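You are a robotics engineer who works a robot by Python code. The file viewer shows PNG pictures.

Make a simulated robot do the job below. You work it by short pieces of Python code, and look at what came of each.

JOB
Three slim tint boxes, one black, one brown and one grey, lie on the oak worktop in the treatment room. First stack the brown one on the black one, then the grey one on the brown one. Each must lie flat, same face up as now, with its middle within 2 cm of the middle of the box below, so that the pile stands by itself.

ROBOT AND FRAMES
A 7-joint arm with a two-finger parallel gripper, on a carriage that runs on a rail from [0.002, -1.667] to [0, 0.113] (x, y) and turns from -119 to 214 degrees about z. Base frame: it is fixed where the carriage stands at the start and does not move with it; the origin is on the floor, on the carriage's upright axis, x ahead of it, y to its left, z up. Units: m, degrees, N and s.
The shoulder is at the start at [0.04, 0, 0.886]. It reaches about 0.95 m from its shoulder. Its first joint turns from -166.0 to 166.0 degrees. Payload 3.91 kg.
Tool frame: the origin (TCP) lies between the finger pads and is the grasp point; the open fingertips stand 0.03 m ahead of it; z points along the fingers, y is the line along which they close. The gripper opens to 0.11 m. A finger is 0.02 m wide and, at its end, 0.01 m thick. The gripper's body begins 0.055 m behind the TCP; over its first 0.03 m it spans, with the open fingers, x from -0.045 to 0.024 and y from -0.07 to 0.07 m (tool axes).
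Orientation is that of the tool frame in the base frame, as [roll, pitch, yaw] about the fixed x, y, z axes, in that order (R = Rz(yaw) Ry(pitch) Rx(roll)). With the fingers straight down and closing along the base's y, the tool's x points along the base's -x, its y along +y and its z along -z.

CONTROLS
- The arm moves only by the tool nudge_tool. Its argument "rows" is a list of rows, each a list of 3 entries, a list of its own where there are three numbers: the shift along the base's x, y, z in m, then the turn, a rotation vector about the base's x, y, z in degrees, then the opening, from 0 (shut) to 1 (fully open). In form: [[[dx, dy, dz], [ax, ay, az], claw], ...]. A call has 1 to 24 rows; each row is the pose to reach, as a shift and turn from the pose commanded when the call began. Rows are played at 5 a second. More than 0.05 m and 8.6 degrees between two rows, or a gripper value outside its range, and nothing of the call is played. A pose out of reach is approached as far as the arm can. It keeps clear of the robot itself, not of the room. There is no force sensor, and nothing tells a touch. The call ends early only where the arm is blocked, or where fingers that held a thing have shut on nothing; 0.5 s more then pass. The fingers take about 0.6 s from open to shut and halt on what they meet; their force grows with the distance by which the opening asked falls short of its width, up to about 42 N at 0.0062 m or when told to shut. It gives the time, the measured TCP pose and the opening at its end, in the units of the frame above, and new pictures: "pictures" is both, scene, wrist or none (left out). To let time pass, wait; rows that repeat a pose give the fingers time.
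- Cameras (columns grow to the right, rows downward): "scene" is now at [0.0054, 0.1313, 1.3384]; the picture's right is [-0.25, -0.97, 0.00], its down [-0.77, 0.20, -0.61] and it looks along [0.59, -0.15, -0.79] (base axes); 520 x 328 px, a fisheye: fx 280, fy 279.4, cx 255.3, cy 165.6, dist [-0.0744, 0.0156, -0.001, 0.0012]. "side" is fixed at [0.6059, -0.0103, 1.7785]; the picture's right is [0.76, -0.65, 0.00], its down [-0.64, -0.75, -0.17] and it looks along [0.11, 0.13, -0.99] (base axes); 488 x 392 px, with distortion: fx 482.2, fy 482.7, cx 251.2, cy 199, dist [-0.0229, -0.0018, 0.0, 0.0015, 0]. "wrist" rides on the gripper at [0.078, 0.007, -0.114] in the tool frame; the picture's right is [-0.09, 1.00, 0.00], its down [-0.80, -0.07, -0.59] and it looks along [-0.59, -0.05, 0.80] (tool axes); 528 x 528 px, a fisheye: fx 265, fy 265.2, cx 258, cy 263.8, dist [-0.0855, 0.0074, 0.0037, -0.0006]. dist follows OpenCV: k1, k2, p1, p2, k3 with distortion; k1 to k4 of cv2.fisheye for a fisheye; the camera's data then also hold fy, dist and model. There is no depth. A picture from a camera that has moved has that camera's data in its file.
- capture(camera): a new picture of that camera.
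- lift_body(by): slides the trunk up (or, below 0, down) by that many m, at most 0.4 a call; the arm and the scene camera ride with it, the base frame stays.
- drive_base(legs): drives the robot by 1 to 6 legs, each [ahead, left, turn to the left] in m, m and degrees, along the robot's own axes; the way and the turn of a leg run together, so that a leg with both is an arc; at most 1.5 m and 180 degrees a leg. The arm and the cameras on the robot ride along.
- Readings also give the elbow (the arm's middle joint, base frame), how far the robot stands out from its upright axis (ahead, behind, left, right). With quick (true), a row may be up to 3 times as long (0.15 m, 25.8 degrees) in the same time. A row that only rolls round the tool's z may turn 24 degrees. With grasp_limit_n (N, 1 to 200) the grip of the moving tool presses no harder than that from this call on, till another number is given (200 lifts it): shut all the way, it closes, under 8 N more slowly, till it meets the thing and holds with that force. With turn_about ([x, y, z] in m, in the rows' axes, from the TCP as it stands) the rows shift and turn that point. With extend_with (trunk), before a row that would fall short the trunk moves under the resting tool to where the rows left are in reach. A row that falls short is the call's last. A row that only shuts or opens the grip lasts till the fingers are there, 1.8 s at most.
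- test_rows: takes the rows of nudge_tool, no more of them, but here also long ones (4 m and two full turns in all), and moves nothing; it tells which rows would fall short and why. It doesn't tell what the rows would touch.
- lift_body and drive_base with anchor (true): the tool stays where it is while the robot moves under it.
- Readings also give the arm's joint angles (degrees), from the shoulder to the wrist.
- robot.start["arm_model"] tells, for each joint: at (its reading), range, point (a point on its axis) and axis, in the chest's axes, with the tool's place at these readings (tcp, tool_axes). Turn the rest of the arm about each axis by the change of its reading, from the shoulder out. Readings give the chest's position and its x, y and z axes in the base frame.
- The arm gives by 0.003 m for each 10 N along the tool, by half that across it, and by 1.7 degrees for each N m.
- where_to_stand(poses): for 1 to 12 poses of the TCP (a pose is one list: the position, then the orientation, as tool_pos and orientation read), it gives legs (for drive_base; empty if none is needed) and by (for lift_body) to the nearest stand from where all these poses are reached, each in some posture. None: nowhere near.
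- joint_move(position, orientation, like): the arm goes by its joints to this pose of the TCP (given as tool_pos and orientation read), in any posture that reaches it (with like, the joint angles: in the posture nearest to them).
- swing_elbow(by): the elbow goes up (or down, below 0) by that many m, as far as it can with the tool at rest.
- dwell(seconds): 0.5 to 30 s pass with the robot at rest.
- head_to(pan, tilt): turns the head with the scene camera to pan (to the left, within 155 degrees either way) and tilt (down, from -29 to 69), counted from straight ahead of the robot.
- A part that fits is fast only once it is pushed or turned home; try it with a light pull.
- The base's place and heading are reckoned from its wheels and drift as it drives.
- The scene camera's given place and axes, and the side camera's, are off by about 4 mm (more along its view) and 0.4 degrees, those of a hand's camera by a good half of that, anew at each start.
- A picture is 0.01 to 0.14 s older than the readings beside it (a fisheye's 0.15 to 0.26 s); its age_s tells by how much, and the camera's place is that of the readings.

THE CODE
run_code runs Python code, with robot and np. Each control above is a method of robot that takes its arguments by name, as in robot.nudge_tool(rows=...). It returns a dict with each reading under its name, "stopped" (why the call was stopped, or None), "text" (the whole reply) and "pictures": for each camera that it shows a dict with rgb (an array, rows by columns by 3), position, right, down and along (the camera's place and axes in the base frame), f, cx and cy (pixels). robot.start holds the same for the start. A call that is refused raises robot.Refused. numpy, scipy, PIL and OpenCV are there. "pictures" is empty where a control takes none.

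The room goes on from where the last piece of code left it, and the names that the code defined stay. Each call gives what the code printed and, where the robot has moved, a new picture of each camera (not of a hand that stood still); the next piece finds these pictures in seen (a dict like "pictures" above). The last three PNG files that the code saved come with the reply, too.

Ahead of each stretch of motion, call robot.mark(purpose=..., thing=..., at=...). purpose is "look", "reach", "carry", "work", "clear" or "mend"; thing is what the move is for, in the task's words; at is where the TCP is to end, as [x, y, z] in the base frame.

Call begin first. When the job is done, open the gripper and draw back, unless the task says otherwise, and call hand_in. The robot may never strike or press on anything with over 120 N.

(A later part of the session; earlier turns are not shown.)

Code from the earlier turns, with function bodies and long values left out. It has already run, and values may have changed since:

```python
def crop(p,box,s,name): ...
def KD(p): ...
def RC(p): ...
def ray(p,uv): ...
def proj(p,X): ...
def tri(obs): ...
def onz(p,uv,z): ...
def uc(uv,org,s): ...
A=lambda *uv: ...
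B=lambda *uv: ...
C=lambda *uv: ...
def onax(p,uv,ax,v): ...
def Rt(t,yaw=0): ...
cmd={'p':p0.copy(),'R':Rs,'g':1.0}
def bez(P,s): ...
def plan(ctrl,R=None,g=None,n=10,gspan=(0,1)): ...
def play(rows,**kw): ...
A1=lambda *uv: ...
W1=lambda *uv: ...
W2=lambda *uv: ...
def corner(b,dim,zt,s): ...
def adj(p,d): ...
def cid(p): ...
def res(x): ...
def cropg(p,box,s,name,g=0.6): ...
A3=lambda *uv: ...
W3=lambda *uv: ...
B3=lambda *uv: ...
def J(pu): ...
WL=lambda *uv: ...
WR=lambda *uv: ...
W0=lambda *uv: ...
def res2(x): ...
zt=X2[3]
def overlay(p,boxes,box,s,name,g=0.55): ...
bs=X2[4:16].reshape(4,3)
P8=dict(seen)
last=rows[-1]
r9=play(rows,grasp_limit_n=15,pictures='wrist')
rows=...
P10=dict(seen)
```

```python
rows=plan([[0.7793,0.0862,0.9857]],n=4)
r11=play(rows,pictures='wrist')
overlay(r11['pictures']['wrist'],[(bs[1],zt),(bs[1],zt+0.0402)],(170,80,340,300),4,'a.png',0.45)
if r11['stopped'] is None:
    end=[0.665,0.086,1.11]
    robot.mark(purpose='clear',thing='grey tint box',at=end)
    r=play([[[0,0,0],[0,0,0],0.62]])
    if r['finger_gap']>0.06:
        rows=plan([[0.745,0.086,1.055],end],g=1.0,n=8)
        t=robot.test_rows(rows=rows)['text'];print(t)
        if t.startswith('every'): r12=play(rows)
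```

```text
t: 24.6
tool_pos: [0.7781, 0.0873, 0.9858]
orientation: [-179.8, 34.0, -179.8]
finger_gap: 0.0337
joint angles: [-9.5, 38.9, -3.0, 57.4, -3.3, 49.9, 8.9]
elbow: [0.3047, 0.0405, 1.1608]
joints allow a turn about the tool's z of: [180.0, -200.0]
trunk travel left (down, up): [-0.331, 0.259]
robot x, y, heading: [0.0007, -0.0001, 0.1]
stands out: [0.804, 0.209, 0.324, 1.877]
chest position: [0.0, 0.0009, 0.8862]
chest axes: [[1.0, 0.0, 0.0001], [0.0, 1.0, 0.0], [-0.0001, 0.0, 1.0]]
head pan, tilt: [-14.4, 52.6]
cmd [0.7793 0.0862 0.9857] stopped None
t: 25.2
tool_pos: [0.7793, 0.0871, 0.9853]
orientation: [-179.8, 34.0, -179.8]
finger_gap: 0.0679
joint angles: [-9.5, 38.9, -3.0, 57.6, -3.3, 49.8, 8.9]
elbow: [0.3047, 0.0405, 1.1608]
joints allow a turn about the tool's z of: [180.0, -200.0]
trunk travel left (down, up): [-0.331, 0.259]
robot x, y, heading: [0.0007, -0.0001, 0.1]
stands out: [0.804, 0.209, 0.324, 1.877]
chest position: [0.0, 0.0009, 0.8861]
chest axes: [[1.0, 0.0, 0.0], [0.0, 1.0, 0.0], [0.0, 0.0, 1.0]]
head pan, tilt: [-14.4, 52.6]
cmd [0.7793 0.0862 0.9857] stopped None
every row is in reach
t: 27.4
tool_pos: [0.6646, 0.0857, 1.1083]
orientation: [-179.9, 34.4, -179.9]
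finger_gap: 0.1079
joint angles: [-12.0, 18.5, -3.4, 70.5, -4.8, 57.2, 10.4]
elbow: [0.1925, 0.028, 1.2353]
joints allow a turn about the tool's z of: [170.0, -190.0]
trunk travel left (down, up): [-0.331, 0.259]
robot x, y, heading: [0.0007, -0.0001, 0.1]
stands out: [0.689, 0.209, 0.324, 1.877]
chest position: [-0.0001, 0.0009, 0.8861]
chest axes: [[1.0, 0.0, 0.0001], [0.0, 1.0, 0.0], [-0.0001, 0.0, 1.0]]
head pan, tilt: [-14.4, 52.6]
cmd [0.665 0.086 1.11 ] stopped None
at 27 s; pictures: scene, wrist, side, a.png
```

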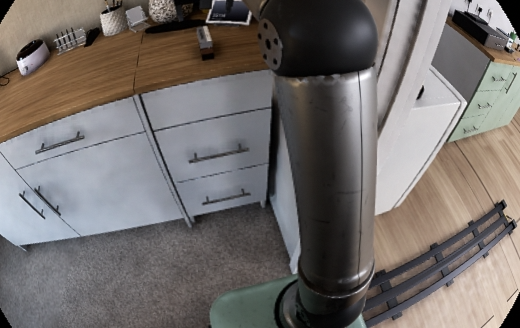

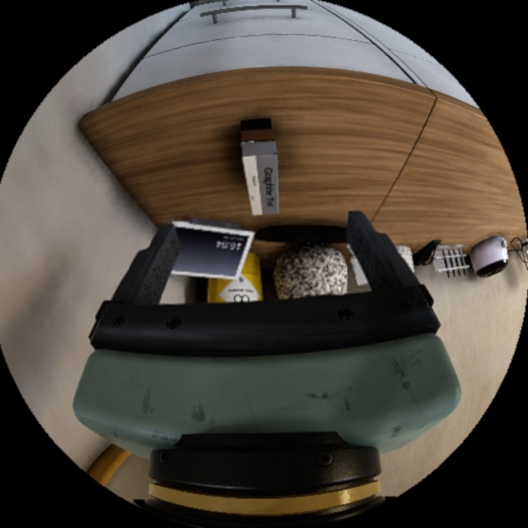

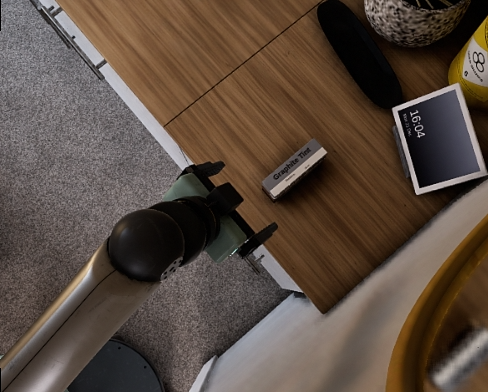

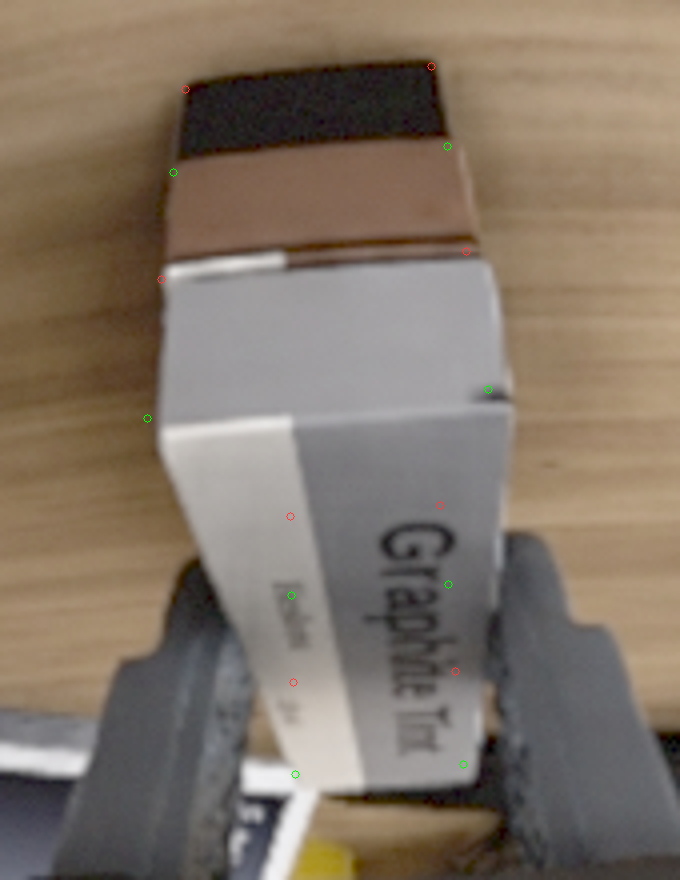

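```python
PF=dict(seen);pile=[(bs[1],zt+i*0.0201) for i in range(3)]
overlay(PF['wrist'],pile,(210,105,310,230),7,'a.png',0.55)
overlay(PF['side'],pile,(245,120,345,220),7,'b.png')
overlay(PF['scene'],pile,(175,10,235,75),11,'c.png')
```

```text
at 27 s; pictures: a.png, b.png, c.png
```

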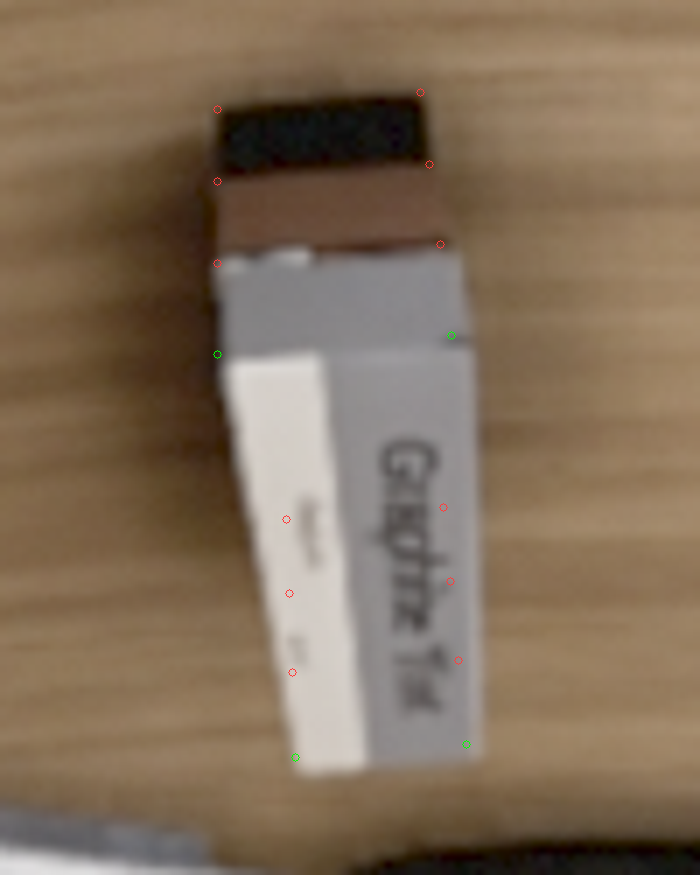

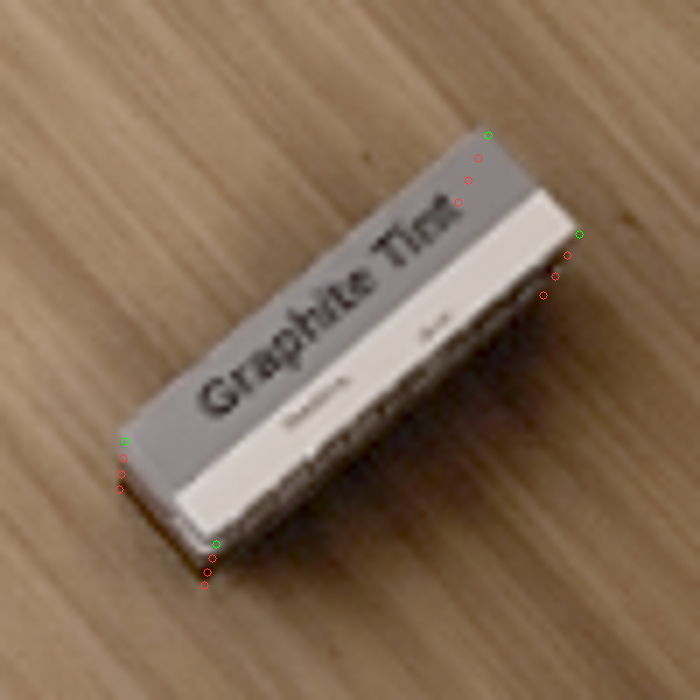

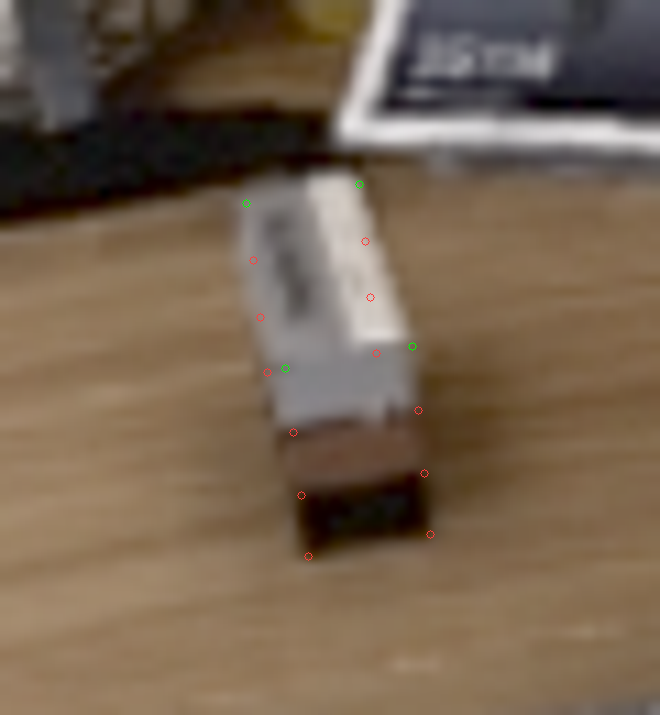

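Request:
hand_in()

```text
Handed in.
```

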